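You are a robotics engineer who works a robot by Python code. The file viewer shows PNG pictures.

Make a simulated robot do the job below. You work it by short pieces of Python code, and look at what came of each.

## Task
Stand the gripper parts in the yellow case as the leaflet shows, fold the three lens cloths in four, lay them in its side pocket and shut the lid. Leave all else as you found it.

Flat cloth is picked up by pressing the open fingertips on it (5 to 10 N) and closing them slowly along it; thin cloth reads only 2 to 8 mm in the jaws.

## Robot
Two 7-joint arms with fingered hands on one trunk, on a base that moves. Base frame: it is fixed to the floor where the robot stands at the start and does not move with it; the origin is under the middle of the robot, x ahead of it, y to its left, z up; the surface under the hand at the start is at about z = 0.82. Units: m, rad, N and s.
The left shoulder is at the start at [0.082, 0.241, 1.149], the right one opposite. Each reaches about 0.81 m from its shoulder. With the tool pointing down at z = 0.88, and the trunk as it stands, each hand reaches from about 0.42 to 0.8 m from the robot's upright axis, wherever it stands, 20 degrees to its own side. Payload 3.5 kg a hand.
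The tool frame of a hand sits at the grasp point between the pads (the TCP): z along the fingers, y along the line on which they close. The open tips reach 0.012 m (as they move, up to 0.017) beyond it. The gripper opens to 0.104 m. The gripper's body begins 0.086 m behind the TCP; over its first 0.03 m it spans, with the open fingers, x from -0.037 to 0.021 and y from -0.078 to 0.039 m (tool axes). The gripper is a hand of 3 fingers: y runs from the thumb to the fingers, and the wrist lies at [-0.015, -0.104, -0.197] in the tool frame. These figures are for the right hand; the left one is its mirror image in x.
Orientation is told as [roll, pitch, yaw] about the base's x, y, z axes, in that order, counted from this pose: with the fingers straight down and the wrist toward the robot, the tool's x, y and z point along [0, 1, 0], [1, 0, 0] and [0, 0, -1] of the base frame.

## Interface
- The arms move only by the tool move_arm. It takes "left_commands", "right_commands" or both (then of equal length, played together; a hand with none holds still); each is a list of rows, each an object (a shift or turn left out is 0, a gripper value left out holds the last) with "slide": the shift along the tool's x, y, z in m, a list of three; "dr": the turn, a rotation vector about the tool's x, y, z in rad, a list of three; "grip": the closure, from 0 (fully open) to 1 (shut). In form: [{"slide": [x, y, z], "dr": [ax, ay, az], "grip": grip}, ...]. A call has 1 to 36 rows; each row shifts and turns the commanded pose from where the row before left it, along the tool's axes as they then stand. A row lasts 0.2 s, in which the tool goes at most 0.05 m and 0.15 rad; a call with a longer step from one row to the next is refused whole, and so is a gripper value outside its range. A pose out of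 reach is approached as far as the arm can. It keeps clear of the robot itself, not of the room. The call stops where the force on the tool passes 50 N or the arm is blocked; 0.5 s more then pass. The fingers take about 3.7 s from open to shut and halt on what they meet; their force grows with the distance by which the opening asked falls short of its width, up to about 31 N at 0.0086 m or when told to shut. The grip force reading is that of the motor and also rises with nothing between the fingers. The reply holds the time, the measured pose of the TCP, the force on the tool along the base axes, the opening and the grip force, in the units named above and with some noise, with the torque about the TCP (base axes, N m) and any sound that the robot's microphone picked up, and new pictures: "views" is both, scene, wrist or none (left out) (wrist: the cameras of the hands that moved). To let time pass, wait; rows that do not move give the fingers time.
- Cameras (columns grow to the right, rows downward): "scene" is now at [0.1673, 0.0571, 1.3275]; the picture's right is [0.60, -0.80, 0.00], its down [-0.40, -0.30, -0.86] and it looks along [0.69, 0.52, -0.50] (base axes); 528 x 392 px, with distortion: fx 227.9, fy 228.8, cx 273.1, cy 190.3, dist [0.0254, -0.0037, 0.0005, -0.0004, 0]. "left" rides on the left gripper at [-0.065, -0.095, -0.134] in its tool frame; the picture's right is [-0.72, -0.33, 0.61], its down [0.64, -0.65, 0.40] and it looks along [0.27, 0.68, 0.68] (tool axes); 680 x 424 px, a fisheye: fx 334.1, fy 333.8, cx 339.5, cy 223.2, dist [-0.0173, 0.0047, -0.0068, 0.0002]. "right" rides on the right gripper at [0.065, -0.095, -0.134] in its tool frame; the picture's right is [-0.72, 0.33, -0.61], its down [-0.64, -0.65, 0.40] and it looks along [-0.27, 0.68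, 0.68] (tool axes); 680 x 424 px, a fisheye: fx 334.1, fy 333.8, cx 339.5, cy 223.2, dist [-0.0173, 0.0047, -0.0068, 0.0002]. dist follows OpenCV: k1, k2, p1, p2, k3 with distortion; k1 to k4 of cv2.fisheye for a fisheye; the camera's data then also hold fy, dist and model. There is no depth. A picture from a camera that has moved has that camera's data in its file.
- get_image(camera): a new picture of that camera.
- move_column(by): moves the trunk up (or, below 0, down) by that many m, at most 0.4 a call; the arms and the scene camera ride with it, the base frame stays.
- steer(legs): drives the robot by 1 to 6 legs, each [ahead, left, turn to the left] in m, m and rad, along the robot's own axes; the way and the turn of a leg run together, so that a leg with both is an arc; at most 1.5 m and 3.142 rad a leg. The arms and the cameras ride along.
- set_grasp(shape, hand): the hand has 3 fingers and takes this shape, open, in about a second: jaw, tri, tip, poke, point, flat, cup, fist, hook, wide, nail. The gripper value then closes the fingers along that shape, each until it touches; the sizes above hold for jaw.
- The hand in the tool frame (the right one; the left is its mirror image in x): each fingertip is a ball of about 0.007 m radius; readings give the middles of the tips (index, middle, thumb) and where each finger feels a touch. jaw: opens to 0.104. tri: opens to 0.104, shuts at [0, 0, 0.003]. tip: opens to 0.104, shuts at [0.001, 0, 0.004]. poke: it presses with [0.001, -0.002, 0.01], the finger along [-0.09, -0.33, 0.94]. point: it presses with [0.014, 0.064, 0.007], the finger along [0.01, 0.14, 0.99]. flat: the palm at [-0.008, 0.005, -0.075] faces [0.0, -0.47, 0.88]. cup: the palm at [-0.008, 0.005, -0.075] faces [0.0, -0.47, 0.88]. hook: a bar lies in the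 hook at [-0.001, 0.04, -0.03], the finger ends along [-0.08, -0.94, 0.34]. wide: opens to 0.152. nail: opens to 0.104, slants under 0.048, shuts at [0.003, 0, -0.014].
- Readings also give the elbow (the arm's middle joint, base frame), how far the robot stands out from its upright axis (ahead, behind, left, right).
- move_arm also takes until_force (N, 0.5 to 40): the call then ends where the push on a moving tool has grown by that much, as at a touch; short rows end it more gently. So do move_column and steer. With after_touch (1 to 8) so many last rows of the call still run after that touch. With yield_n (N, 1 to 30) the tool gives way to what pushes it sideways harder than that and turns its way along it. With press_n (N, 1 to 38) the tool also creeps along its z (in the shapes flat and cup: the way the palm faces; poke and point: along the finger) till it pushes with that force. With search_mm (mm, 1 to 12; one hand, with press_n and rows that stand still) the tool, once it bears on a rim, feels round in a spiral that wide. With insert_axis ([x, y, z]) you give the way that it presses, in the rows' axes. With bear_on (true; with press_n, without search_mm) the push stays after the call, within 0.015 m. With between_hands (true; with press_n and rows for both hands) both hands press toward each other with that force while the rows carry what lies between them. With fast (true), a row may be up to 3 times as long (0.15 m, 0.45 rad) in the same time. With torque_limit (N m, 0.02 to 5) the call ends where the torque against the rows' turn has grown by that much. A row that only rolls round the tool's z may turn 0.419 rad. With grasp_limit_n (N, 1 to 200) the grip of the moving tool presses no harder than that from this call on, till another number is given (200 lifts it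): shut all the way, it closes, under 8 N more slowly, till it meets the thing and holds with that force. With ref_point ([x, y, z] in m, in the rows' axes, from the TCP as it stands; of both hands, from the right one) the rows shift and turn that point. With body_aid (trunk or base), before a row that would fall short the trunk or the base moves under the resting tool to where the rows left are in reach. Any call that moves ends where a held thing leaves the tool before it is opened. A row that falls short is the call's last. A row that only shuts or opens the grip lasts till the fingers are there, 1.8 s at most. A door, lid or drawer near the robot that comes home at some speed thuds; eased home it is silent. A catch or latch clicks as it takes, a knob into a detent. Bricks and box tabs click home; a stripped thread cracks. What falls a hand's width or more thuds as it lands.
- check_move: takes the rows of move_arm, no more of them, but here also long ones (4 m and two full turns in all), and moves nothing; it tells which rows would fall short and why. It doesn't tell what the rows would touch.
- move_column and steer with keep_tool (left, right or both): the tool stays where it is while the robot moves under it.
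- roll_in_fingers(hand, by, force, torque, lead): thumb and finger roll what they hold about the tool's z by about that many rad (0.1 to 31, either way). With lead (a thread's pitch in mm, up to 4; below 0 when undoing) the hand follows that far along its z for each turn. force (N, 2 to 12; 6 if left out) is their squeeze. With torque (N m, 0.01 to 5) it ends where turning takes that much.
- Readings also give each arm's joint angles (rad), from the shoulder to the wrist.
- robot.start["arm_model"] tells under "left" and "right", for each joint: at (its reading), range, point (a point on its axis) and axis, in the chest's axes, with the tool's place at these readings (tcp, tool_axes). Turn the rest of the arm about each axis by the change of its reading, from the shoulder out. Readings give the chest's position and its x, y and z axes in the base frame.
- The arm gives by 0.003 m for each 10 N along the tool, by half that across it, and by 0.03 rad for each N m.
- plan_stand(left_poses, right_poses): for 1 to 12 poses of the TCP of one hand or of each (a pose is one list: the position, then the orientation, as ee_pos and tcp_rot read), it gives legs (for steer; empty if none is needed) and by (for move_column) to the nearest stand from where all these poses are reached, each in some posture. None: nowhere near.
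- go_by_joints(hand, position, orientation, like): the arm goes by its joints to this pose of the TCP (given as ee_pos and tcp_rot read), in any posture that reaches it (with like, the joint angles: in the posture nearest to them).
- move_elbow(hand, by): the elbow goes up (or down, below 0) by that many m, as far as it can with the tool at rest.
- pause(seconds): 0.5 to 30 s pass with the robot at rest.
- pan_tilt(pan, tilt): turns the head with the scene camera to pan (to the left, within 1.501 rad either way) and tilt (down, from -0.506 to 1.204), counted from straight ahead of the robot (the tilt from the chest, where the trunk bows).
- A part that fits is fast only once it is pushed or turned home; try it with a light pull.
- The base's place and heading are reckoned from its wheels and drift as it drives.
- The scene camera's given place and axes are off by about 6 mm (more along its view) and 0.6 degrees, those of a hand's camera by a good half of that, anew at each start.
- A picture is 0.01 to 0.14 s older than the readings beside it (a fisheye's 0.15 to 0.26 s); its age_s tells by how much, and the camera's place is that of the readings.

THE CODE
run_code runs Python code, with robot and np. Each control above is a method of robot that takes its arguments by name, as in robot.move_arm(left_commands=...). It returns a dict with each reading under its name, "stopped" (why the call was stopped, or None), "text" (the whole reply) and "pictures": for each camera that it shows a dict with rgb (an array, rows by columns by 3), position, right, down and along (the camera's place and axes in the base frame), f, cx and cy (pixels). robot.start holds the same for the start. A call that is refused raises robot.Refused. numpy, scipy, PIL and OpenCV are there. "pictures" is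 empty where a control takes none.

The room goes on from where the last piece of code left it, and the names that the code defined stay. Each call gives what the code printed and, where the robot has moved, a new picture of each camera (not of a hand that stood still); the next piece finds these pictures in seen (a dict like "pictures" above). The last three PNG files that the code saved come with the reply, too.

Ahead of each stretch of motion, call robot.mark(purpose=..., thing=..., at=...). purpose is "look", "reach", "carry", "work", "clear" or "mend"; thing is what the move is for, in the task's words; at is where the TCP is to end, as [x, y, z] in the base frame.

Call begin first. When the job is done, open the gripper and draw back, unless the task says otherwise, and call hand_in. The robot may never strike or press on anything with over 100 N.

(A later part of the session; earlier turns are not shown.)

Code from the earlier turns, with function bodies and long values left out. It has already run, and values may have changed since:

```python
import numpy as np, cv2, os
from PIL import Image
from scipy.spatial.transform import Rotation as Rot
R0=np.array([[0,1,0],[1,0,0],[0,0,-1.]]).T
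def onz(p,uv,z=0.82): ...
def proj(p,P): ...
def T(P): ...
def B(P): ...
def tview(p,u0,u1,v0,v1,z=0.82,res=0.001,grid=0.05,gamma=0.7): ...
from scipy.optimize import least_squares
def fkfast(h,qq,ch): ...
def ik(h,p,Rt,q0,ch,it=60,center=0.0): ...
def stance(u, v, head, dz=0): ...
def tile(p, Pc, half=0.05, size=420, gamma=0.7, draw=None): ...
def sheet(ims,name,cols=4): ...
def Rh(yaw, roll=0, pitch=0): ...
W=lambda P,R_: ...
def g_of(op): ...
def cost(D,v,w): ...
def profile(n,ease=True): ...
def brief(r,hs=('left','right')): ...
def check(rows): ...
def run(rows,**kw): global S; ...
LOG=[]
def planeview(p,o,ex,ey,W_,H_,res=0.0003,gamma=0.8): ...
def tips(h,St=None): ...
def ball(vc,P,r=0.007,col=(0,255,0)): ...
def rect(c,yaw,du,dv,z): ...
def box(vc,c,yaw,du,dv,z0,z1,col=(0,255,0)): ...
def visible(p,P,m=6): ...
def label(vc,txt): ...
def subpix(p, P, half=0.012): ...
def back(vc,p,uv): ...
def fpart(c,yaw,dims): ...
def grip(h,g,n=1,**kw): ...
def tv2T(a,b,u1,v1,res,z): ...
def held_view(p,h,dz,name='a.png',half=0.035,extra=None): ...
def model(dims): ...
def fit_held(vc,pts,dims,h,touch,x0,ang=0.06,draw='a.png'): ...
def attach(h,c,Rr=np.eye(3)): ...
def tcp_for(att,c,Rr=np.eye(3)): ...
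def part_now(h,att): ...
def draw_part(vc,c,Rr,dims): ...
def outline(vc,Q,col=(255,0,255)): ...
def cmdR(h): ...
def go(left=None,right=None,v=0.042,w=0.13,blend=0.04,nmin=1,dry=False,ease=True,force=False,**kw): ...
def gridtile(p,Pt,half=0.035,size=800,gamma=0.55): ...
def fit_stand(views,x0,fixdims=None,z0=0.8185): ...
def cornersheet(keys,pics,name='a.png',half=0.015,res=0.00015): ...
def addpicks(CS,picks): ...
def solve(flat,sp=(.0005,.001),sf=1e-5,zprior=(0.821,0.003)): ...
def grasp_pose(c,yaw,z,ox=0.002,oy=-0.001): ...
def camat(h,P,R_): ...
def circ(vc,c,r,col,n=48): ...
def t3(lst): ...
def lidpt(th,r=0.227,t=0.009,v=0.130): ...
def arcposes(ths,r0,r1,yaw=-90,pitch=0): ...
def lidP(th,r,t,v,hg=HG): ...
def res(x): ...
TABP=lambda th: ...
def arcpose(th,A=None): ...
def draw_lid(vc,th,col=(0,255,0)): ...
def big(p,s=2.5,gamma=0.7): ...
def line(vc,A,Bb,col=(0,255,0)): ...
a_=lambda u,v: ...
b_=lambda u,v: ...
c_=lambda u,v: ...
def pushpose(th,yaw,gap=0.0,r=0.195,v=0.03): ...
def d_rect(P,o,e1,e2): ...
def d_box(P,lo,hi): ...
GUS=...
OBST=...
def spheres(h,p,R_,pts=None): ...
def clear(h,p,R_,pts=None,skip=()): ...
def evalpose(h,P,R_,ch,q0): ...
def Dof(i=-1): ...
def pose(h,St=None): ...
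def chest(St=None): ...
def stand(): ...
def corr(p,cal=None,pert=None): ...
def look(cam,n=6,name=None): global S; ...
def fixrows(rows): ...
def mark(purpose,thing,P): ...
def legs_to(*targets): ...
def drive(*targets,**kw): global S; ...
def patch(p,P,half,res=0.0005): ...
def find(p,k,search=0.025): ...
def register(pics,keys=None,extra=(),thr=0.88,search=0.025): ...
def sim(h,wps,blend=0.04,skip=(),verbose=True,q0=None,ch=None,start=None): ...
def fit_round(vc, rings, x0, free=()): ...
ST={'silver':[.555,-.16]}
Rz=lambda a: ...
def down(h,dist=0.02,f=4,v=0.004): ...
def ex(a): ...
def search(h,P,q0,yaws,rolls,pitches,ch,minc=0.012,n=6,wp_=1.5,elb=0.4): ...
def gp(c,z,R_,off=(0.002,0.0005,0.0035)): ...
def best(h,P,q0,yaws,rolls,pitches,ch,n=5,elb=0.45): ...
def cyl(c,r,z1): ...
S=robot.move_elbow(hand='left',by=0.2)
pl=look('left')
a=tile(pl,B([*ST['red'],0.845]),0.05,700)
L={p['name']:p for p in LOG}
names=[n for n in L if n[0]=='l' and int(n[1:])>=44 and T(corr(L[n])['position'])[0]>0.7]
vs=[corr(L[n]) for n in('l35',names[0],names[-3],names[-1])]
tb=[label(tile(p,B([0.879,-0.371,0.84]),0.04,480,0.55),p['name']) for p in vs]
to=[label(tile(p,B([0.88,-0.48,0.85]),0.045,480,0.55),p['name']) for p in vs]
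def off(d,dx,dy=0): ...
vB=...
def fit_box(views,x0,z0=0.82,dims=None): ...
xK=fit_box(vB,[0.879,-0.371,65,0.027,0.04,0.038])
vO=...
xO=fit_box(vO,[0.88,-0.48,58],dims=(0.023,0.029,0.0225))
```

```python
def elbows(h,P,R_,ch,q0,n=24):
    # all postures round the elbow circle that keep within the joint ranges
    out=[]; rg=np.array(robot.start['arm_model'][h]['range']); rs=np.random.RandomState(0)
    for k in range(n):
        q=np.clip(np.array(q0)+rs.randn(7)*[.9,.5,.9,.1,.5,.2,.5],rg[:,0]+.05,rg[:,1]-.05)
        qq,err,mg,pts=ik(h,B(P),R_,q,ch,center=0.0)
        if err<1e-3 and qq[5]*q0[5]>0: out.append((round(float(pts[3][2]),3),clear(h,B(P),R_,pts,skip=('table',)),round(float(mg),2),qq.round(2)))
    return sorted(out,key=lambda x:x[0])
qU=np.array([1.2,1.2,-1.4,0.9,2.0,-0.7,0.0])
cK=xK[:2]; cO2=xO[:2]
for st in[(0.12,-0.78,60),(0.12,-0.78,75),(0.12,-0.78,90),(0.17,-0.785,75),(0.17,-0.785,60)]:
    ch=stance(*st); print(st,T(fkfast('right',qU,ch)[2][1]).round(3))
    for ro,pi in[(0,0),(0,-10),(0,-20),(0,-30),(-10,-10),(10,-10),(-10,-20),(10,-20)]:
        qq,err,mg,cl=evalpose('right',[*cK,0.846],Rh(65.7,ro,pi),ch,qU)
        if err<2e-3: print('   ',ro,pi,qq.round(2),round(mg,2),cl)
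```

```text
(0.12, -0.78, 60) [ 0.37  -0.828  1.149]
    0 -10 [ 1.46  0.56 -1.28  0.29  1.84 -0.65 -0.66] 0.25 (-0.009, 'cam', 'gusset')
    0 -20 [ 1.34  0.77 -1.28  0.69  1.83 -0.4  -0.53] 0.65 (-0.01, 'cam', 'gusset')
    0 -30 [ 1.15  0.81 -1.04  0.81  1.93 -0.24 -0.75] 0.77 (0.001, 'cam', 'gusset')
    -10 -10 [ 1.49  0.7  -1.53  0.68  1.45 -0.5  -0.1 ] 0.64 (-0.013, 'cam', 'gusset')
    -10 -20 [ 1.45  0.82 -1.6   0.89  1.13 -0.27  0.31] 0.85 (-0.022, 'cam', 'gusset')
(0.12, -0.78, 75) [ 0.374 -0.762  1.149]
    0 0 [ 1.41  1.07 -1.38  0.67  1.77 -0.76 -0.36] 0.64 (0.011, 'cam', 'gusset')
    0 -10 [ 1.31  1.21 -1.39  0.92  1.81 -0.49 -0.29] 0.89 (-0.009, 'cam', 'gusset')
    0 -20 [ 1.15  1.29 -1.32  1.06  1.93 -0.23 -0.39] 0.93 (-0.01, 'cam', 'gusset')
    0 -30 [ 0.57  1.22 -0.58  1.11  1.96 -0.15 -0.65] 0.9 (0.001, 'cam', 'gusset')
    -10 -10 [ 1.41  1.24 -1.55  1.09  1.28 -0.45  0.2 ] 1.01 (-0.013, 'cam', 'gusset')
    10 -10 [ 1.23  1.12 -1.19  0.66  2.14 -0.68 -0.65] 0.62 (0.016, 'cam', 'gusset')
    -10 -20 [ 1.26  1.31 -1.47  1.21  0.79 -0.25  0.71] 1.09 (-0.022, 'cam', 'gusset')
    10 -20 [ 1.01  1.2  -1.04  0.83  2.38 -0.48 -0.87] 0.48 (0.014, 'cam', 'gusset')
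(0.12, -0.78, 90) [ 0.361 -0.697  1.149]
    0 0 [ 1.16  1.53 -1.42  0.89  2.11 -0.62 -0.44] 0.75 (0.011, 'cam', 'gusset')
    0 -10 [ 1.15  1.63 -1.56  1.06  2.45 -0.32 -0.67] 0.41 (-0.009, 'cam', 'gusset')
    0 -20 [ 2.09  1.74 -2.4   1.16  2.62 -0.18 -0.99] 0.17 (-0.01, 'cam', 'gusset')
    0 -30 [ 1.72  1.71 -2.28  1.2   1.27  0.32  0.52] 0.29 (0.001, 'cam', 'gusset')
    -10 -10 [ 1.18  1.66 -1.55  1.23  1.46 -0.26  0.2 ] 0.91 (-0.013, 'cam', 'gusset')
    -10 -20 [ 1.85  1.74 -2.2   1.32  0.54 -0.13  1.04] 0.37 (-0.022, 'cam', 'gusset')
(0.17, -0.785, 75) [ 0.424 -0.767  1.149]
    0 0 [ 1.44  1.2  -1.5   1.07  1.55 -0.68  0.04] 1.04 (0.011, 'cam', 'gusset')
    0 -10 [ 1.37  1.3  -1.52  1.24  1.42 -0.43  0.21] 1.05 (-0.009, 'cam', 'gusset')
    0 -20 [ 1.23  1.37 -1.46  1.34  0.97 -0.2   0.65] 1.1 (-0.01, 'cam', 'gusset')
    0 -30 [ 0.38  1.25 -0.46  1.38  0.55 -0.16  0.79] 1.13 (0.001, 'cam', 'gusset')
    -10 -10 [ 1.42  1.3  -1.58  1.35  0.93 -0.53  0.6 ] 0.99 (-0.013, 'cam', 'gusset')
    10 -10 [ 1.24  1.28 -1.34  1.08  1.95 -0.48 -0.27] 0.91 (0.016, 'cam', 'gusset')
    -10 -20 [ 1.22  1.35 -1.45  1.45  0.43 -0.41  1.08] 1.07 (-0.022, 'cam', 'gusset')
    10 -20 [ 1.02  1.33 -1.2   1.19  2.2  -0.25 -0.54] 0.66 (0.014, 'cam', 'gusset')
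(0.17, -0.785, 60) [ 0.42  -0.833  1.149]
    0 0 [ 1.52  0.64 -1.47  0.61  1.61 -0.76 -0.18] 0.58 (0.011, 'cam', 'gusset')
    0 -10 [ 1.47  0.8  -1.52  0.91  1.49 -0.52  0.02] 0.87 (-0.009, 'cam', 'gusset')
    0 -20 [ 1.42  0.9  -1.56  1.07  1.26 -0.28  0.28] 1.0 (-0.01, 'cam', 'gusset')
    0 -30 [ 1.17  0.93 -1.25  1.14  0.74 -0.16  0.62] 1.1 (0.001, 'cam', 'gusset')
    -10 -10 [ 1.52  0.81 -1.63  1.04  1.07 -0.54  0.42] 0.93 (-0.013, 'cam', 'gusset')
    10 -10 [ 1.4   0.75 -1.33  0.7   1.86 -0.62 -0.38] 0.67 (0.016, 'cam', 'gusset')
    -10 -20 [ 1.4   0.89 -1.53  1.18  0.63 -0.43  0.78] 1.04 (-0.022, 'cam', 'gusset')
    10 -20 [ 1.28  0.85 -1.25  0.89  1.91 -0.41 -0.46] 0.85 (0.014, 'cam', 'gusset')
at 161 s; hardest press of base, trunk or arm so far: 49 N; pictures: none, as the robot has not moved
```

```python
qU=np.array([1.3,1.2,-1.4,0.9,1.9,-0.6,-0.3])
for st in[(0.13,-0.78,78),(0.17,-0.785,78)]:
    ch=stance(*st); print(st)
    for z in(0.849,0.885):
        print(' z',z); best('right',[*cK,z],qU,(60,66,72),range(0,31,5),range(-25,11,5),ch,n=6)
print('orange'); ch=stance(0.13,-0.78,78)
for z in(0.867,0.91): print(evalpose('right',[*cO2,z],Rh(58.7),ch,qU))
```

```text
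(0.13, -0.78, 78)
 z 0.849
   (72, 10, -25, np.float64(0.29), array([ 0.69,  1.24, -0.68,  0.84,  2.58, -0.57, -1.18]), (0.031, 'wrist', 'wall'))
   (66, 15, -25, np.float64(0.28), array([ 0.64,  1.24, -0.62,  0.86,  2.58, -0.53, -1.09]), (0.03, 'cam', 'gusset'))
   (66, 15, -20, np.float64(0.31), array([ 0.85,  1.27, -0.9 ,  0.83,  2.55, -0.56, -0.97]), (0.028, 'cam', 'gusset'))
   (72, 10, -20, np.float64(0.33), array([ 0.91,  1.26, -0.95,  0.8 ,  2.54, -0.59, -1.06]), (0.028, 'wrist', 'wall'))
   (60, 20, -25, np.float64(0.27), array([ 0.56,  1.24, -0.54,  0.89,  2.59, -0.48, -1.01]), (0.027, 'cam', 'gusset'))
   (60, 20, -20, np.float64(0.3), array([ 0.77,  1.27, -0.82,  0.86,  2.57, -0.51, -0.89]), (0.026, 'cam', 'gusset'))
 z 0.885
   (66, 15, -25, np.float64(0.24), array([ 0.71,  1.35, -0.75,  0.96,  2.62, -0.49, -1.01]), (0.033, 'palm', 'wall'))
   (72, 10, -25, np.float64(0.26), array([ 0.78,  1.34, -0.81,  0.94,  2.61, -0.54, -1.09]), (0.031, 'wrist', 'wall'))
   (66, 15, -20, np.float64(0.32), array([ 0.99,  1.36, -1.06,  0.92,  2.54, -0.54, -0.87]), (0.03, 'flange', 'wall'))
   (60, 20, -25, np.float64(0.22), array([ 0.61,  1.35, -0.65,  1.  ,  2.64, -0.44, -0.94]), (0.029, 'palm', 'wall'))
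   (66, 10, -5, np.float64(0.76), array([ 1.36,  1.26, -1.31,  0.8 ,  2.02, -0.77, -0.44]), (0.028, 'palm', 'wall'))
   (72, 10, -20, np.float64(0.35), array([ 1.05,  1.35, -1.1 ,  0.9 ,  2.52, -0.58, -0.95]), (0.028, 'wrist', 'wall'))
(0.17, -0.785, 78)
 z 0.849
   (66, 0, 10, np.float64(0.85), array([ 1.51,  1.16, -1.53,  0.88,  1.65, -0.9 , -0.09]), (0.032, 'palm', 'wall'))
   (72, 0, 10, np.float64(0.79), array([ 1.49,  1.14, -1.49,  0.83,  1.72, -0.93, -0.26]), (0.031, 'wrist', 'wall'))
   (72, 10, -25, np.float64(0.24), array([ 0.5 ,  1.34, -0.61,  1.14,  2.62, -0.36, -1.11]), (0.031, 'wrist', 'wall'))
   (60, 0, 10, np.float64(0.89), array([ 1.52,  1.17, -1.55,  0.93,  1.57, -0.9 ,  0.09]), (0.03, 'palm', 'wall'))
   (66, 15, -25, np.float64(0.25), array([ 0.42,  1.33, -0.53,  1.15,  2.61, -0.32, -1.01]), (0.03, 'cam', 'gusset'))
   (66, 5, 5, np.float64(0.9), array([ 1.44,  1.22, -1.47,  0.93,  1.76, -0.81, -0.14]), (0.029, 'palm', 'wall'))
 z 0.885
   (66, 15, -25, np.float64(0.13), array([ 0.6 ,  1.45, -0.77,  1.23,  2.73, -0.29, -1.01]), (0.033, 'palm', 'wall'))
   (66, 0, 10, np.float64(0.89), array([ 1.59,  1.19, -1.52,  0.93,  1.61, -0.99, -0.06]), (0.032, 'palm', 'wall'))
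   (72, 0, 10, np.float64(0.84), array([ 1.57,  1.17, -1.49,  0.88,  1.67, -1.01, -0.23]), (0.031, 'wrist', 'wall'))
   (72, 10, -25, np.float64(0.16), array([ 0.7 ,  1.45, -0.87,  1.21,  2.7 , -0.33, -1.07]), (0.031, 'wrist', 'wall'))
   (60, 0, 5, np.float64(1.02), array([ 1.58,  1.27, -1.54,  1.11,  1.49, -0.88,  0.19]), (0.03, 'cam', 'gusset'))
   (60, 0, 10, np.float64(0.94), array([ 1.6 ,  1.2 , -1.54,  0.97,  1.54, -0.98,  0.1 ]), (0.03, 'palm', 'wall'))
orange
(array([ 1.3578,  1.6189, -1.5028,  1.3321,  1.6301, -0.6199,  0.0589]), np.float64(2.6945789820192466e-16), np.float64(0.9467462668742728), (0.038, 'palm', 'wall'))
(array([ 1.4655,  1.6532, -1.463 ,  1.3672,  1.5871, -0.7626,  0.0677]), np.float64(2.2591401799415137e-16), np.float64(0.91239407364307), (0.031, 'cam', 'leaflet'))
at 161 s; hardest press of base, trunk or arm so far: 49 N; pictures: none, as the robot has not moved
```

```python
for st in[(0.16,-0.785,78),(0.16,-0.785,68),(0.18,-0.785,72)]:
    ch=stance(*st); print(st)
    for R_ in[(66,6,0)]:
      for z in(0.849,):
        e=elbows('right',[*cK,z],Rh(*R_),ch,qU,n=30)
        for x in e[::3]: print('  ',R_,z,x)
L={p['name']:p for p in LOG}
print([ (n,T(corr(p)['position']).round(2).tolist()) for n,p in L.items() if n[0] in 'sr'])
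```

```text
(0.16, -0.785, 78)
   (66, 6, 0) 0.849 (0.989, (0.02, 'forearm', 'leaflet'), 0.63, array([ 0.89,  0.64,  0.56,  0.96,  0.47, -1.37, -0.54]))
   (66, 6, 0) 0.849 (1.04, (0.022, 'cam', 'gusset'), 0.92, array([ 0.8 ,  1.06, -0.29,  0.95,  1.24, -1.03, -0.22]))
   (66, 6, 0) 0.849 (1.052, (0.022, 'cam', 'gusset'), 0.92, array([ 0.85,  1.11, -0.44,  0.95,  1.34, -0.97, -0.2 ]))
   (66, 6, 0) 0.849 (1.084, (0.022, 'cam', 'gusset'), 0.92, array([ 1.07,  1.22, -0.92,  0.95,  1.6 , -0.82, -0.18]))
   (66, 6, 0) 0.849 (1.11, (0.022, 'cam', 'gusset'), 0.92, array([ 1.38,  1.26, -1.44,  0.96,  1.84, -0.7 , -0.2 ]))
   (66, 6, 0) 0.849 (1.123, (0.022, 'cam', 'gusset'), 0.83, array([ 1.57,  1.26, -1.74,  0.95,  1.98, -0.64, -0.24]))
   (66, 6, 0) 0.849 (1.135, (0.022, 'cam', 'gusset'), 0.56, array([ 1.73,  1.24, -2.  ,  0.95,  2.13, -0.59, -0.28]))
   (66, 6, 0) 0.849 (1.147, (0.022, 'cam', 'gusset'), 0.32, array([ 1.87,  1.21, -2.25,  0.95,  2.29, -0.54, -0.35]))
   (66, 6, 0) 0.849 (1.159, (0.022, 'cam', 'gusset'), 0.1, array([ 1.98,  1.17, -2.47,  0.95,  2.49, -0.5 , -0.44]))
   (66, 6, 0) 0.849 (1.159, (0.022, 'cam', 'gusset'), 0.09, array([ 1.99,  1.17, -2.47,  0.95,  2.49, -0.5 , -0.44]))
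(0.16, -0.785, 68)
   (66, 6, 0) 0.849 (1.022, (0.022, 'cam', 'gusset'), 0.68, array([ 1.13,  0.5 ,  0.29,  0.71,  0.45, -1.24, -0.53]))
   (66, 6, 0) 0.849 (1.041, (0.022, 'cam', 'gusset'), 0.68, array([ 1.15,  0.74, -0.4 ,  0.71,  1.04, -1.07, -0.32]))
   (66, 6, 0) 0.849 (1.049, (0.022, 'cam', 'gusset'), 0.68, array([ 1.18,  0.78, -0.57,  0.71,  1.16, -1.02, -0.3 ]))
   (66, 6, 0) 0.849 (1.059, (0.022, 'cam', 'gusset'), 0.67, array([ 1.23,  0.82, -0.74,  0.71,  1.29, -0.97, -0.27]))
   (66, 6, 0) 0.849 (1.086, (0.022, 'cam', 'gusset'), 0.68, array([ 1.39,  0.9 , -1.24,  0.71,  1.65, -0.83, -0.25]))
   (66, 6, 0) 0.849 (1.104, (0.022, 'cam', 'gusset'), 0.68, array([ 1.53,  0.91, -1.59,  0.71,  1.9 , -0.74, -0.28]))
   (66, 6, 0) 0.849 (1.117, (0.022, 'cam', 'gusset'), 0.68, array([ 1.63,  0.9 , -1.84,  0.71,  2.11, -0.67, -0.32]))
   (66, 6, 0) 0.849 (1.127, (0.022, 'cam', 'gusset'), 0.52, array([ 1.7 ,  0.88, -2.04,  0.71,  2.3 , -0.63, -0.38]))
   (66, 6, 0) 0.849 (1.141, (0.022, 'cam', 'gusset'), 0.22, array([ 1.8 ,  0.83, -2.34,  0.71,  2.62, -0.58, -0.5 ]))
   (66, 6, 0) 0.849 (1.145, (0.022, 'cam', 'gusset'), 0.14, array([ 1.83,  0.82, -2.43,  0.71,  2.72, -0.57, -0.54]))
(0.18, -0.785, 72)
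   (66, 6, 0) 0.849 (0.984, (0.022, 'cam', 'gusset'), 0.64, array([ 0.95,  0.52,  0.41,  0.99,  0.44, -1.36, -0.47]))
   (66, 6, 0) 0.849 (1.024, (0.022, 'cam', 'gusset'), 0.92, array([ 0.93,  0.89, -0.32,  0.99,  1.07, -1.09, -0.16]))
   (66, 6, 0) 0.849 (1.041, (0.022, 'cam', 'gusset'), 0.96, array([ 0.99,  0.97, -0.54,  0.99,  1.21, -1.  , -0.11]))
   (66, 6, 0) 0.849 (1.073, (0.022, 'cam', 'gusset'), 0.96, array([ 1.17,  1.07, -0.98,  0.99,  1.45, -0.85, -0.07]))
   (66, 6, 0) 0.849 (1.112, (0.022, 'cam', 'gusset'), 0.96, array([ 1.51,  1.12, -1.59,  0.99,  1.77, -0.68, -0.08]))
   (66, 6, 0) 0.849 (1.12, (0.022, 'cam', 'gusset'), 0.83, array([ 1.59,  1.11, -1.73,  0.99,  1.85, -0.64, -0.09]))
   (66, 6, 0) 0.849 (1.136, (0.022, 'cam', 'gusset'), 0.57, array([ 1.74,  1.09, -2.  ,  0.99,  2.02, -0.57, -0.14]))
   (66, 6, 0) 0.849 (1.157, (0.022, 'cam', 'gusset'), 0.22, array([ 1.91,  1.03, -2.35,  0.99,  2.32, -0.48, -0.26]))
   (66, 6, 0) 0.849 (1.163, (0.022, 'cam', 'gusset'), 0.12, array([ 1.95,  1.01, -2.44,  0.99,  2.42, -0.46, -0.31]))
   (66, 6, 0) 0.849 (1.182, (0.022, 'cam', 'gusset'), 0.0, array([-1.09,  2.22,  0.4 ,  0.99,  2.86, -0.4 , -0.57]))
[('s22', [0.14, -0.05, 1.28]), ('s31', [0.14, -0.05, 1.28]), ('s33', [0.08, -0.11, 1.28]), ('r34', [-0.09, -0.59, 1.14]), ('s42', [0.08, -0.11, 1.28]), ('s53', [0.08, -0.11, 1.28]), ('s56', [0.08, -0.11, 1.28])]
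at 161 s; hardest press of base, trunk or arm so far: 49 N; pictures: none, as the robot has not moved
```

```python
ps=look('scene'); pr=look('right')
a=tview(ps,-0.5,0.7,-1.5,-0.2,z=0.0,res=0.0015,grid=0.1); b=tview(pr,-0.5,0.7,-1.5,-0.2,z=0.0,res=0.0015,grid=0.1)
for im in(a,b):
    for (u,v) in[(0.16,-0.785),(-0.03,-0.6)]:
        cv2.circle(im,(int((-0.2-v)/0.0015),int((0.7-u)/0.0015)),int(0.24/0.0015),(0,255,0),1)
sheet([a,b],'a.png',2); Image.fromarray(big(pr,2.5)['rgb']).save('b.png')
```

```text
at 161 s; hardest press of base, trunk or arm so far: 49 N; pictures: a.png, b.png
```

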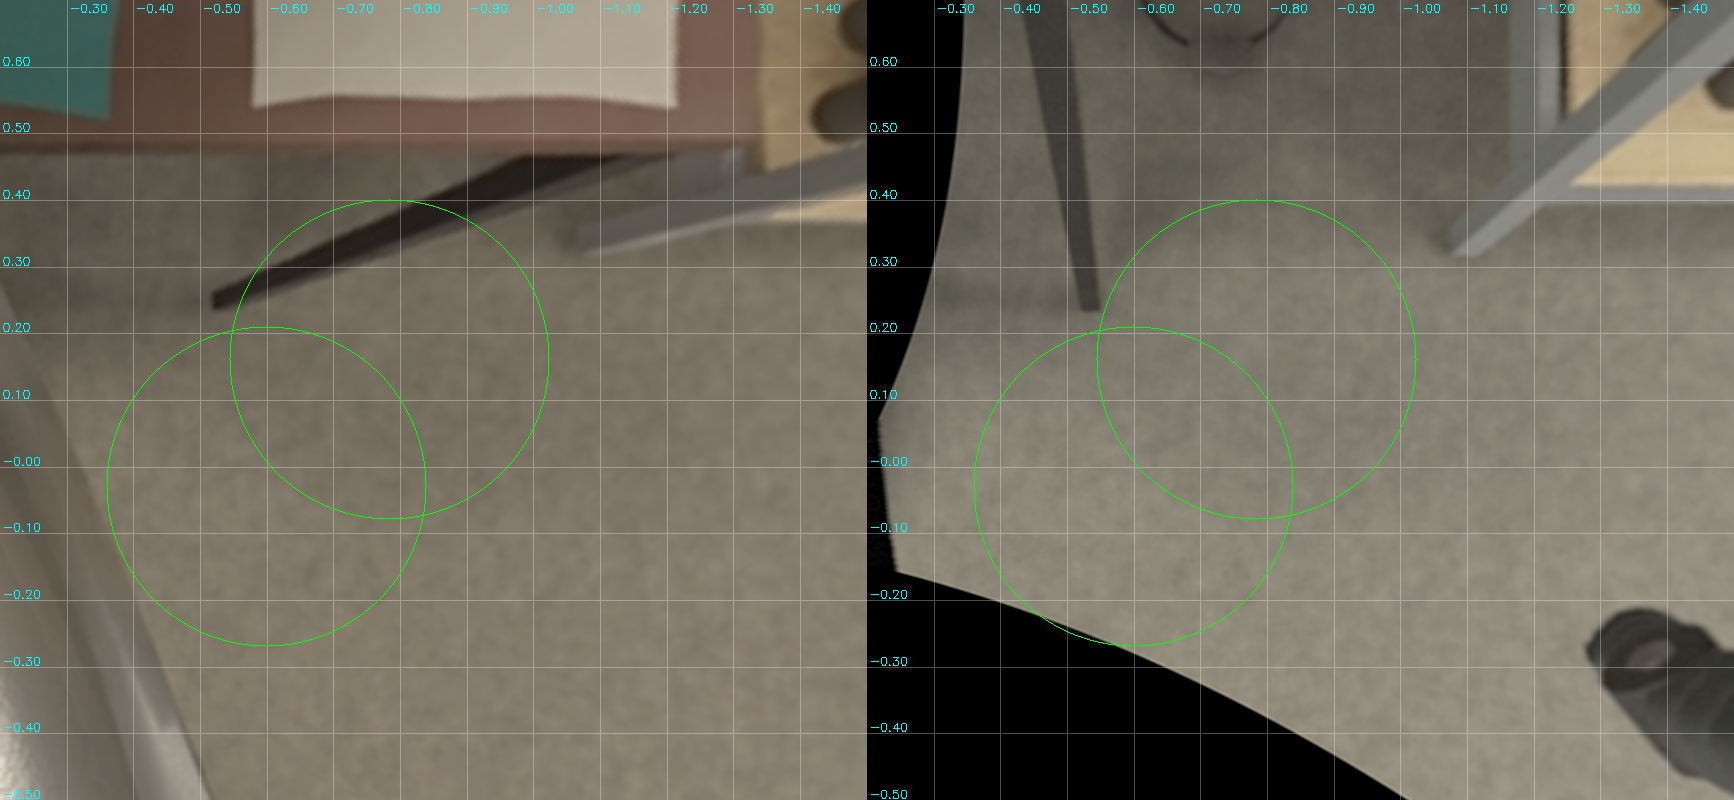

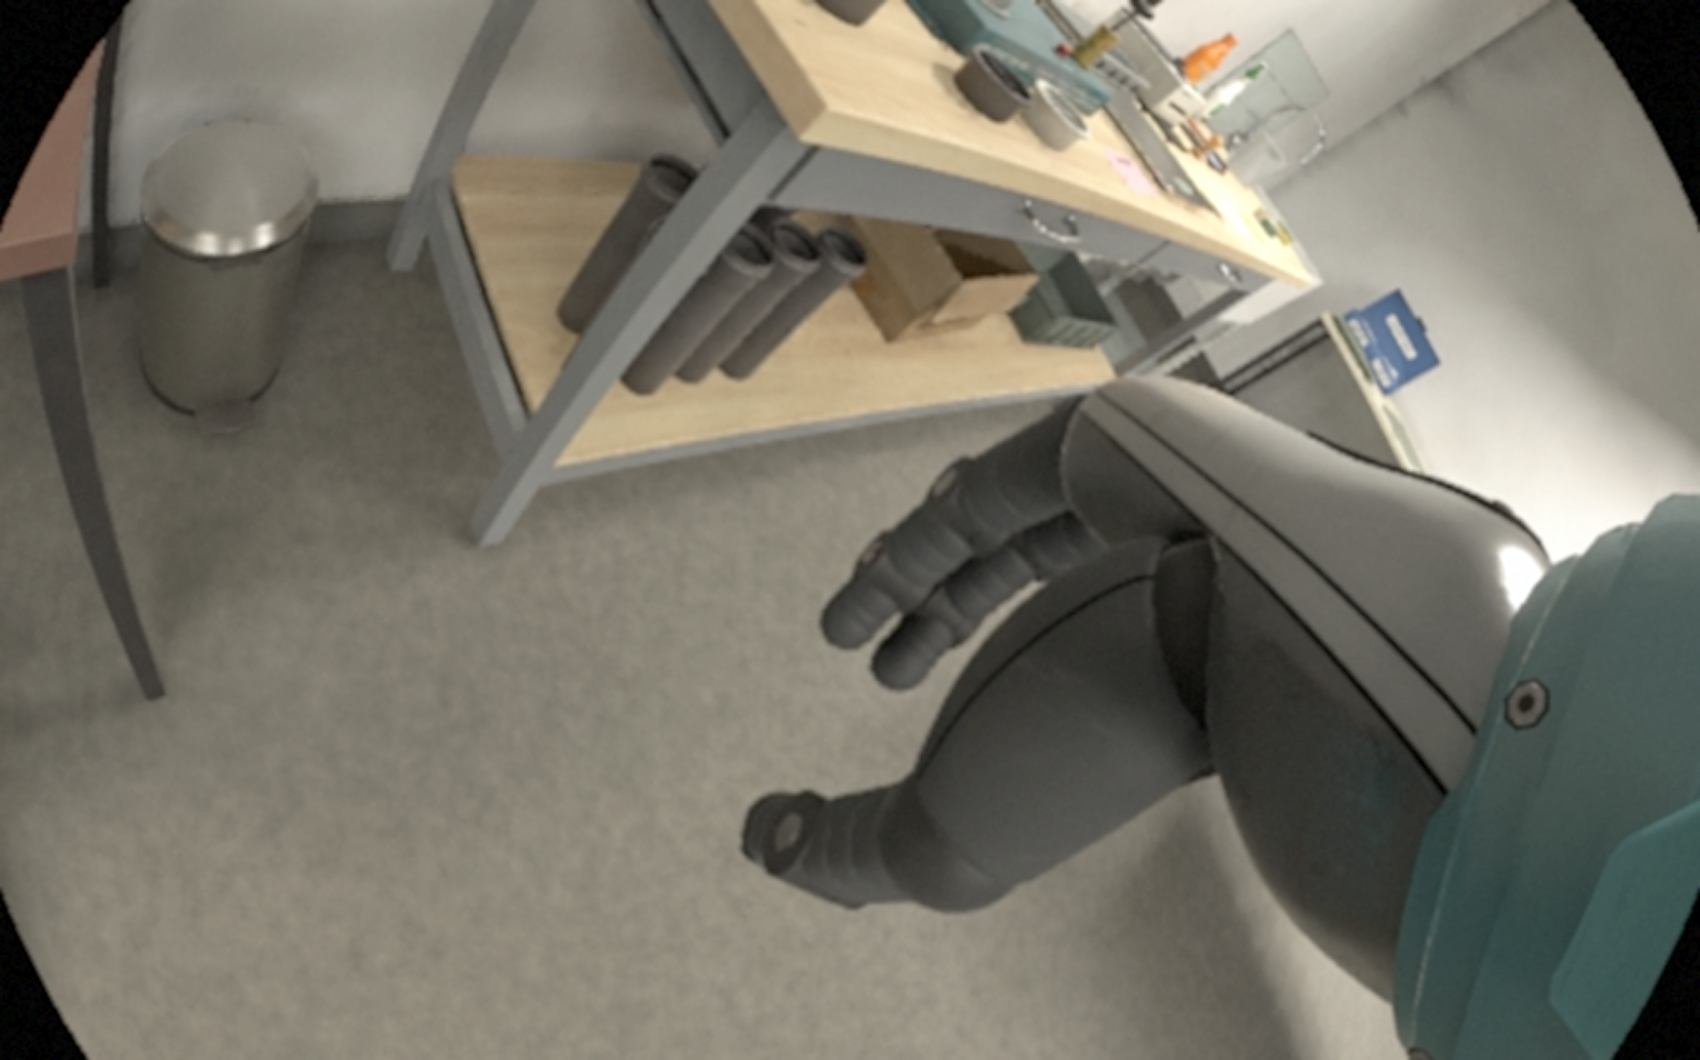

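```python
def RB(a,l,z,yaw=0,roll=0,pitch=0,st=None):
    # robot-relative pose -> (table point, rotation)
    u,v,hd=st if st is not None else stand(); d=Rz(hd)@[a,l,0]; return np.array([u+d[0],v+d[1],z]),Rh(hd+yaw,roll,pitch)
def raw_pose(p_,R_):
    DR,Dt=Dof(); return (DR.T@(p_-Dt)).tolist(),Rot.from_matrix(DR.T@R_@R0.T).as_euler('xyz').tolist()
print(raw_pose(*pose('right')),S['right_ee_pos'],S['right_tcp_rot'])
OBST['red']=cyl(ST['red'],0.009,0.868)
p0,Rn=pose('left'); P0=T(p0)
PL,RL=RB(0.49,0.24,0.97,yaw=-5,pitch=-5); print(PL)
wl=[W([P0[0],P0[1],0.905],Rn),W(PL,RL)]
sim('left',wl); go(left=dict(wps=wl),dry=True)
for P_ in[(0.27,-0.52,0.98),(0.3,-0.5,0.98)]:
    PR,RR_=RB(*P_,yaw=-14,roll=4); print(PR)
    for x in elbows('right',PR,RR_,chest(),np.array([1.3,0.8,-1.4,2.0,0.8,-1.0,0.8]),n=20)[::3]: print('  ',x)
```

```text
([0.17369999999999997, -0.6882999999999999, 1.0014999999999996], [0.0, 0.0, -0.6410000000000001]) [0.1737, -0.6883, 1.0015] [0.0, 0.0, -0.641]
[ 0.4295 -0.3311  0.97  ]
sim err 0.000 mg 0.20 [ 2.13  1.14 -2.    2.31  0.94 -1.11  1.27] {'table': (0.039, 'thumb', [0.53, -0.34, 0.86]), 'white': (0.031, 'thumb', [0.53, -0.34, 0.86]), 'red': (0.007, 'finger', [0.53, -0.34, 0.86])}
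check(7 rows): every row is in reach
[-0.3553 -0.4314  0.98  ]
   (0.937, (0.715, 'upper', 'case'), 0.0, array([-0.09,  0.66,  1.3 ,  2.29,  1.18, -2.01,  0.01]))
   (0.962, (0.723, 'upper', 'case'), 0.13, array([ 2.84,  2.44, -1.8 ,  2.29,  1.27, -1.83,  0.08]))
   (1.0, (0.733, 'upper', 'case'), 0.17, array([ 2.57,  2.4 , -1.73,  2.29,  1.35, -1.63,  0.13]))
   (1.11, (0.75, 'upper', 'case'), 0.2, array([ 1.97,  2.37, -1.55,  2.29,  1.52, -1.16,  0.2 ]))
   (1.259, (0.76, 'upper', 'case'), 0.13, array([ 1.25,  2.44, -1.35,  2.29,  1.77, -0.6 ,  0.15]))
   (1.306, (0.76, 'upper', 'case'), 0.08, array([ 1.01,  2.48, -1.3 ,  2.29,  1.95, -0.4 ,  0.03]))
[-0.325 -0.451  0.98 ]
   (0.936, (0.714, 'upper', 'case'), 0.0, array([-0.01,  0.68,  1.16,  2.33,  1.11, -2.01,  0.1 ]))
   (0.971, (0.727, 'upper', 'case'), 0.13, array([ 2.84,  2.37, -1.91,  2.33,  1.23, -1.78,  0.2 ]))
   (1.012, (0.738, 'upper', 'case'), 0.18, array([ 2.57,  2.32, -1.82,  2.33,  1.31, -1.57,  0.27]))
   (1.102, (0.753, 'upper', 'case'), 0.18, array([ 2.04,  2.26, -1.6 ,  2.33,  1.42, -1.21,  0.34]))
   (1.263, (0.764, 'upper', 'case'), 0.18, array([ 1.18,  2.35, -1.26,  2.33,  1.62, -0.6 ,  0.38]))
   (1.322, (0.762, 'upper', 'case'), 0.13, array([ 0.87,  2.43, -1.17,  2.33,  1.77, -0.34,  0.31]))
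at 161 s; hardest press of base, trunk or arm so far: 49 N; pictures: scene
```

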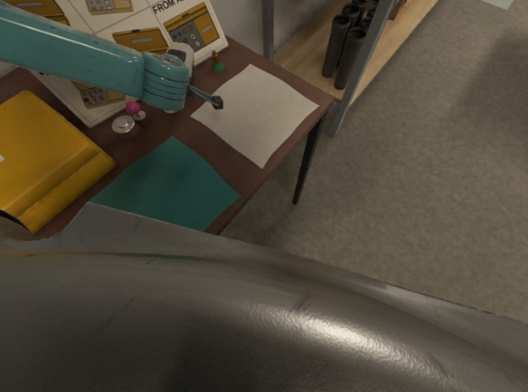

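```python
PL,RL=RB(0.53,0.24,0.97,yaw=0,pitch=-5); print(PL)
mark('clear','red suction cup',PL)
go(left=dict(wps=[W([P0[0],P0[1],0.905],Rn),W(PL,RL)]),blend=0.025); print(T(np.array(S['left_elbow'])))
PR,RR_=RB(0.50,-0.34,0.98,yaw=-14,roll=0); print(PR)
E=elbows('right',PR,RR_,chest(),np.array([1.5,1.2,-1.6,2.0,0.8,-1.1,0.8]),n=30)
for x in E[::3]: print('  ',x)
```

```text
[ 0.4454 -0.3678  0.97  ]
check(6 rows): every row is in reach
t 162.7 stopped: None
left T [ 0.4456 -0.368   0.9704] rpy [  0.3  -4.9 -66.9] F [0.8, -0.4, 0.2] op 0.0313 gf 0.1 q [ 2.08  1.04 -1.94  2.16  0.96 -1.13  1.3 ]
  > left joints allow a turn about the tool's z of: [3.665, -2.094]
  > hardest press of base, trunk or arm so far: 49 N
  > stops so far: 1
[ 0.5599 -0.0228  1.199 ]
[-0.0987 -0.5709  0.98  ]
   (0.975, (0.559, 'finger', 'bench'), 0.05, array([ 0.76,  0.72, -0.12,  2.17,  0.61, -1.96,  0.63]))
   (1.046, (0.559, 'finger', 'bench'), 0.29, array([ 0.9 ,  1.04, -0.44,  2.17,  0.85, -1.72,  0.91]))
   (1.062, (0.559, 'finger', 'bench'), 0.34, array([ 0.96,  1.1 , -0.53,  2.17,  0.88, -1.67,  0.95]))
   (1.112, (0.559, 'finger', 'bench'), 0.34, array([ 1.28,  1.24, -0.94,  2.17,  0.98, -1.51,  1.07]))
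   (1.128, (0.559, 'finger', 'bench'), 0.34, array([ 1.43,  1.27, -1.12,  2.17,  1.  , -1.46,  1.11]))
   (1.159, (0.559, 'finger', 'bench'), 0.34, array([ 1.81,  1.29, -1.55,  2.17,  1.05, -1.36,  1.17]))
   (1.173, (0.559, 'finger', 'bench'), 0.34, array([ 2.  ,  1.29, -1.76,  2.17,  1.06, -1.31,  1.2 ]))
   (1.206, (0.559, 'finger', 'bench'), 0.34, array([ 2.35,  1.24, -2.17,  2.17,  1.1 , -1.2 ,  1.26]))
   (1.224, (0.559, 'finger', 'bench'), 0.22, array([ 2.5 ,  1.2 , -2.35,  2.17,  1.12, -1.14,  1.29]))
   (1.252, (0.559, 'finger', 'bench'), 0.0, array([ 2.67,  1.12, -2.57,  2.17,  1.14, -1.04,  1.35]))
at 163 s; hardest press of base, trunk or arm so far: 49 N; pictures: scene, left
```

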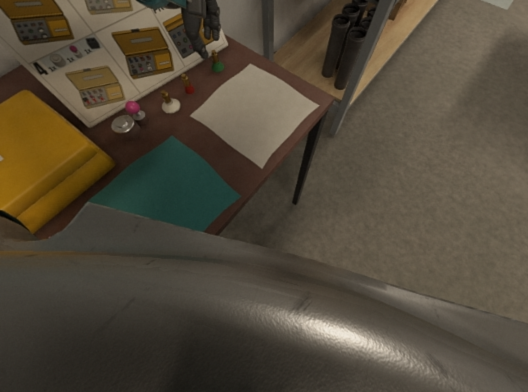

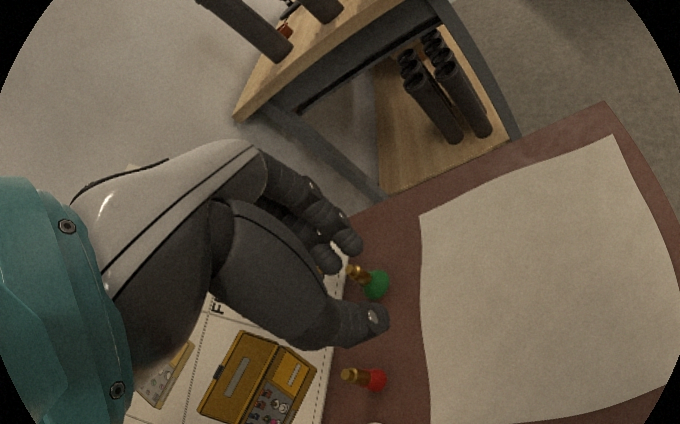

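```python
pos,ori=raw_pose(B(PR),RR_)
mark('reach','black block',[*cK,0.849])
S=robot.go_by_joints(hand='right',position=pos,orientation=ori,like=[1.81,1.29,-1.55,2.17,1.05,-1.36,1.17]); brief(S,('right',)); print(T(np.array(S['right_elbow'])))
S=robot.pan_tilt(pan=-0.6,tilt=0.72)
ps=look('scene'); Image.fromarray(big(ps,3)['rgb']).save('a.png'); print(S['stands out'])
```

```text
t 167.4 stopped: None
right T [-0.0988 -0.5706  0.9797] rpy [  0.   -0.1 -80.3] F [0.0, 0.3, -0.3] op 0.0405 gf 0.1 q [ 1.74  1.3  -1.48  2.17  1.04 -1.37  1.16]
  > hardest press of base, trunk or arm so far: 49 N
  > stops so far: 1
[-0.395 -0.359  1.153]
[0.58, 0.24, 0.56, 0.59]
at 169 s; hardest press of base, trunk or arm so far: 49 N; pictures: scene, right, a.png
```

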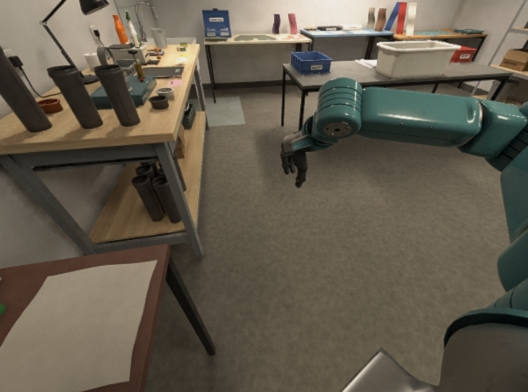

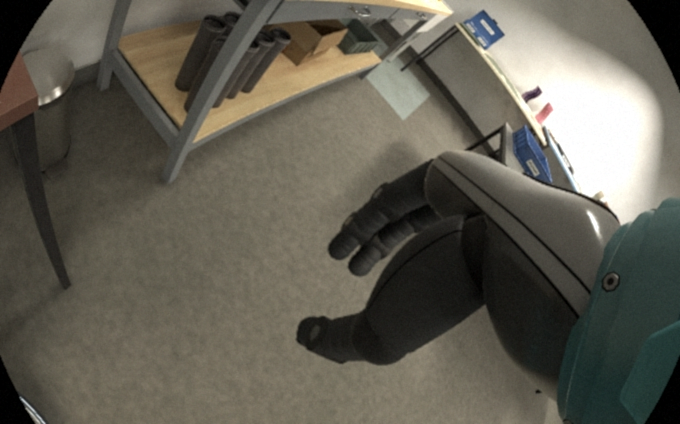

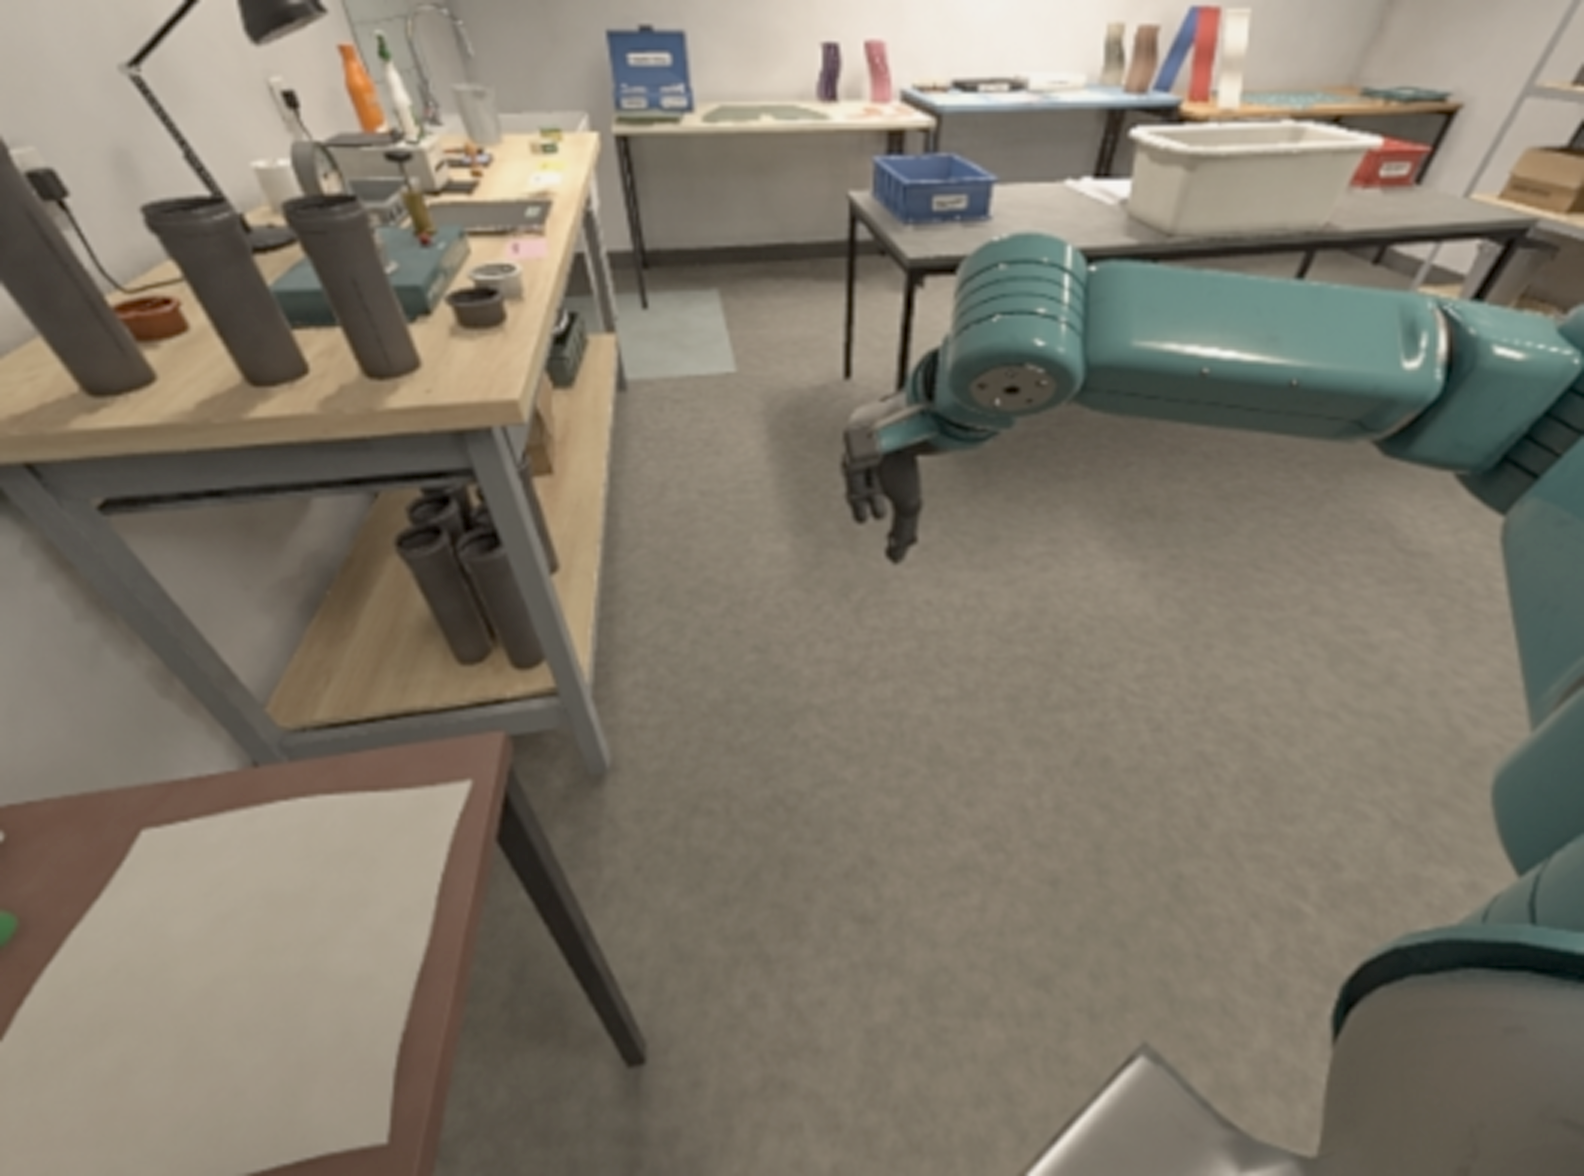

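```python
def simdrive(*targets,n=20,held=None):
    st0=stand(); legs=legs_to(*targets); cur=np.array([st0[0],st0[1],np.radians(st0[2])]); sp={}
    for h in('left','right'):
        p_,R_=pose(h); pts=fkfast(h,np.array(S[h+'_joint angles']),chest())[2]; nm,P,r=spheres(h,p_,R_,pts)
        sp[h]=(nm,(P-[st0[0],st0[1],0])@Rz(st0[2]),r)
    out={}; ext=[9,9]
    for a,l,t in legs:
        for k in range(n):
            c,s=np.cos(cur[2]+t/n/2),np.sin(cur[2]+t/n/2); cur=cur+[(a*c-l*s)/n,(a*s+l*c)/n,t/n]
            for h,(nm,P,r) in sp.items():
                Q=P@Rz(np.degrees(cur[2])).T+[cur[0],cur[1],0]; ext[0]=min(ext[0],(Q[:,0]-r).min())
                for key,f in OBST.items():
                    d=f(Q)-r; i=d.argmin()
                    if d[i]<out.get((h,key),(9,))[0]: out[(h,key)]=(round(float(d[i]),3),nm[i],cur.round(2).tolist())
            for key,d in(('tableleg',np.hypot(cur[0]-.245,cur[1]+.533)-.255),('benchleg',np.hypot(cur[0]-.33,cur[1]+1.08)-.265),('tabletop',d_box(np.array([[cur[0],cur[1],.8]]),[.228,-.538,.75],[.942,.365,.82])[0]-.18)):
                if d<out.get(key,(9,))[0]: out[key]=(round(float(d),3),cur.round(2).tolist())
    print({k:v for k,v in out.items() if v[0]<0.09},'min u',round(ext[0],2))
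simdrive((-0.06,-0.22,15),(-0.04,-0.79,80))
simdrive((-0.05,-0.79,80))
```

```text
{('left', 'case'): (0.072, 'finger', [-0.08, -0.14, -0.17]), 'tabletop': (0.045, [0.0, 0.02, -1.09])} min u -0.53
{'tabletop': (0.086, [-0.04, 0.01, -1.03])} min u -0.54
at 169 s; hardest press of base, trunk or arm so far: 49 N; pictures: none, as the robot has not moved
```

```python
mark('reach','black block',[*cK,0.849])
drive((-0.07,-0.22,15),(-0.04,-0.79,80))
ps=look('scene'); pr=look('right'); pl=look('left')
register([ps,pr,pl],search=0.05)
ps=corr(ps); Image.fromarray(big(ps,3)['rgb']).save('a.png')
sheet([tview(ps,0.15,0.75,-0.65,0.1,res=0.001),tview(corr(pr),0.15,0.75,-0.65,0.1,res=0.001)],'b.png',2)
```

```text
legs [[ 0.032 -0.279  1.424]
 [-0.422 -0.43   1.134]]
t 176.4 stopped: None
left T [-0.2029 -0.2218  0.9697] rpy [ 0.3 -5.  80.9] F [0.0, 0.6, 0.8] op 0.0313 gf 0.1 q [ 2.08  1.04 -1.94  2.16  0.96 -1.13  1.3 ]
right T [ 0.366  -0.3411  0.9797] rpy [ 0.   0.  66.9] F [-0.1, -0.5, -0.2] op 0.0405 gf 0.1 q [ 1.75  1.29 -1.48  2.17  1.04 -1.38  1.16]
  > hardest press of base, trunk or arm so far: 49 N
  > stops so far: 1
  > cut short: leg 1, 2
stand [-0.043 -0.778 81.14 ] [0.58, 0.24, 0.56, 0.59]
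   s61 B 0.96 [-13.   37.5]
   s61 C 0.98 [-4.5 37.5]
   s61 E 0.93 [-33.5  30.5]
   s61 G 0.98 [-13.5  28.5]
   s61 H 0.99 [-3.  27.5]
   r62 B 0.97 [-12.   40.5]
   r62 D 0.9 [-23.5  43.5]
   r62 E 0.95 [-28.5  40.5]
   r62 G 0.99 [-12.5  32. ]
FR [ 0.0306 -0.0114 -0.0304] res [-0.2 -1.6 -0.9 -1.7 -3.8 -5.9 -0.6 -1.2  0.  -2.   0.9  0.5  1.7  3.6 -0.2  0.9  0.2  1.7] stand [-0.052  -0.7969 78.7645]
at 177 s; hardest press of base, trunk or arm so far: 49 N; pictures: scene, right, left, a.png, b.png
```

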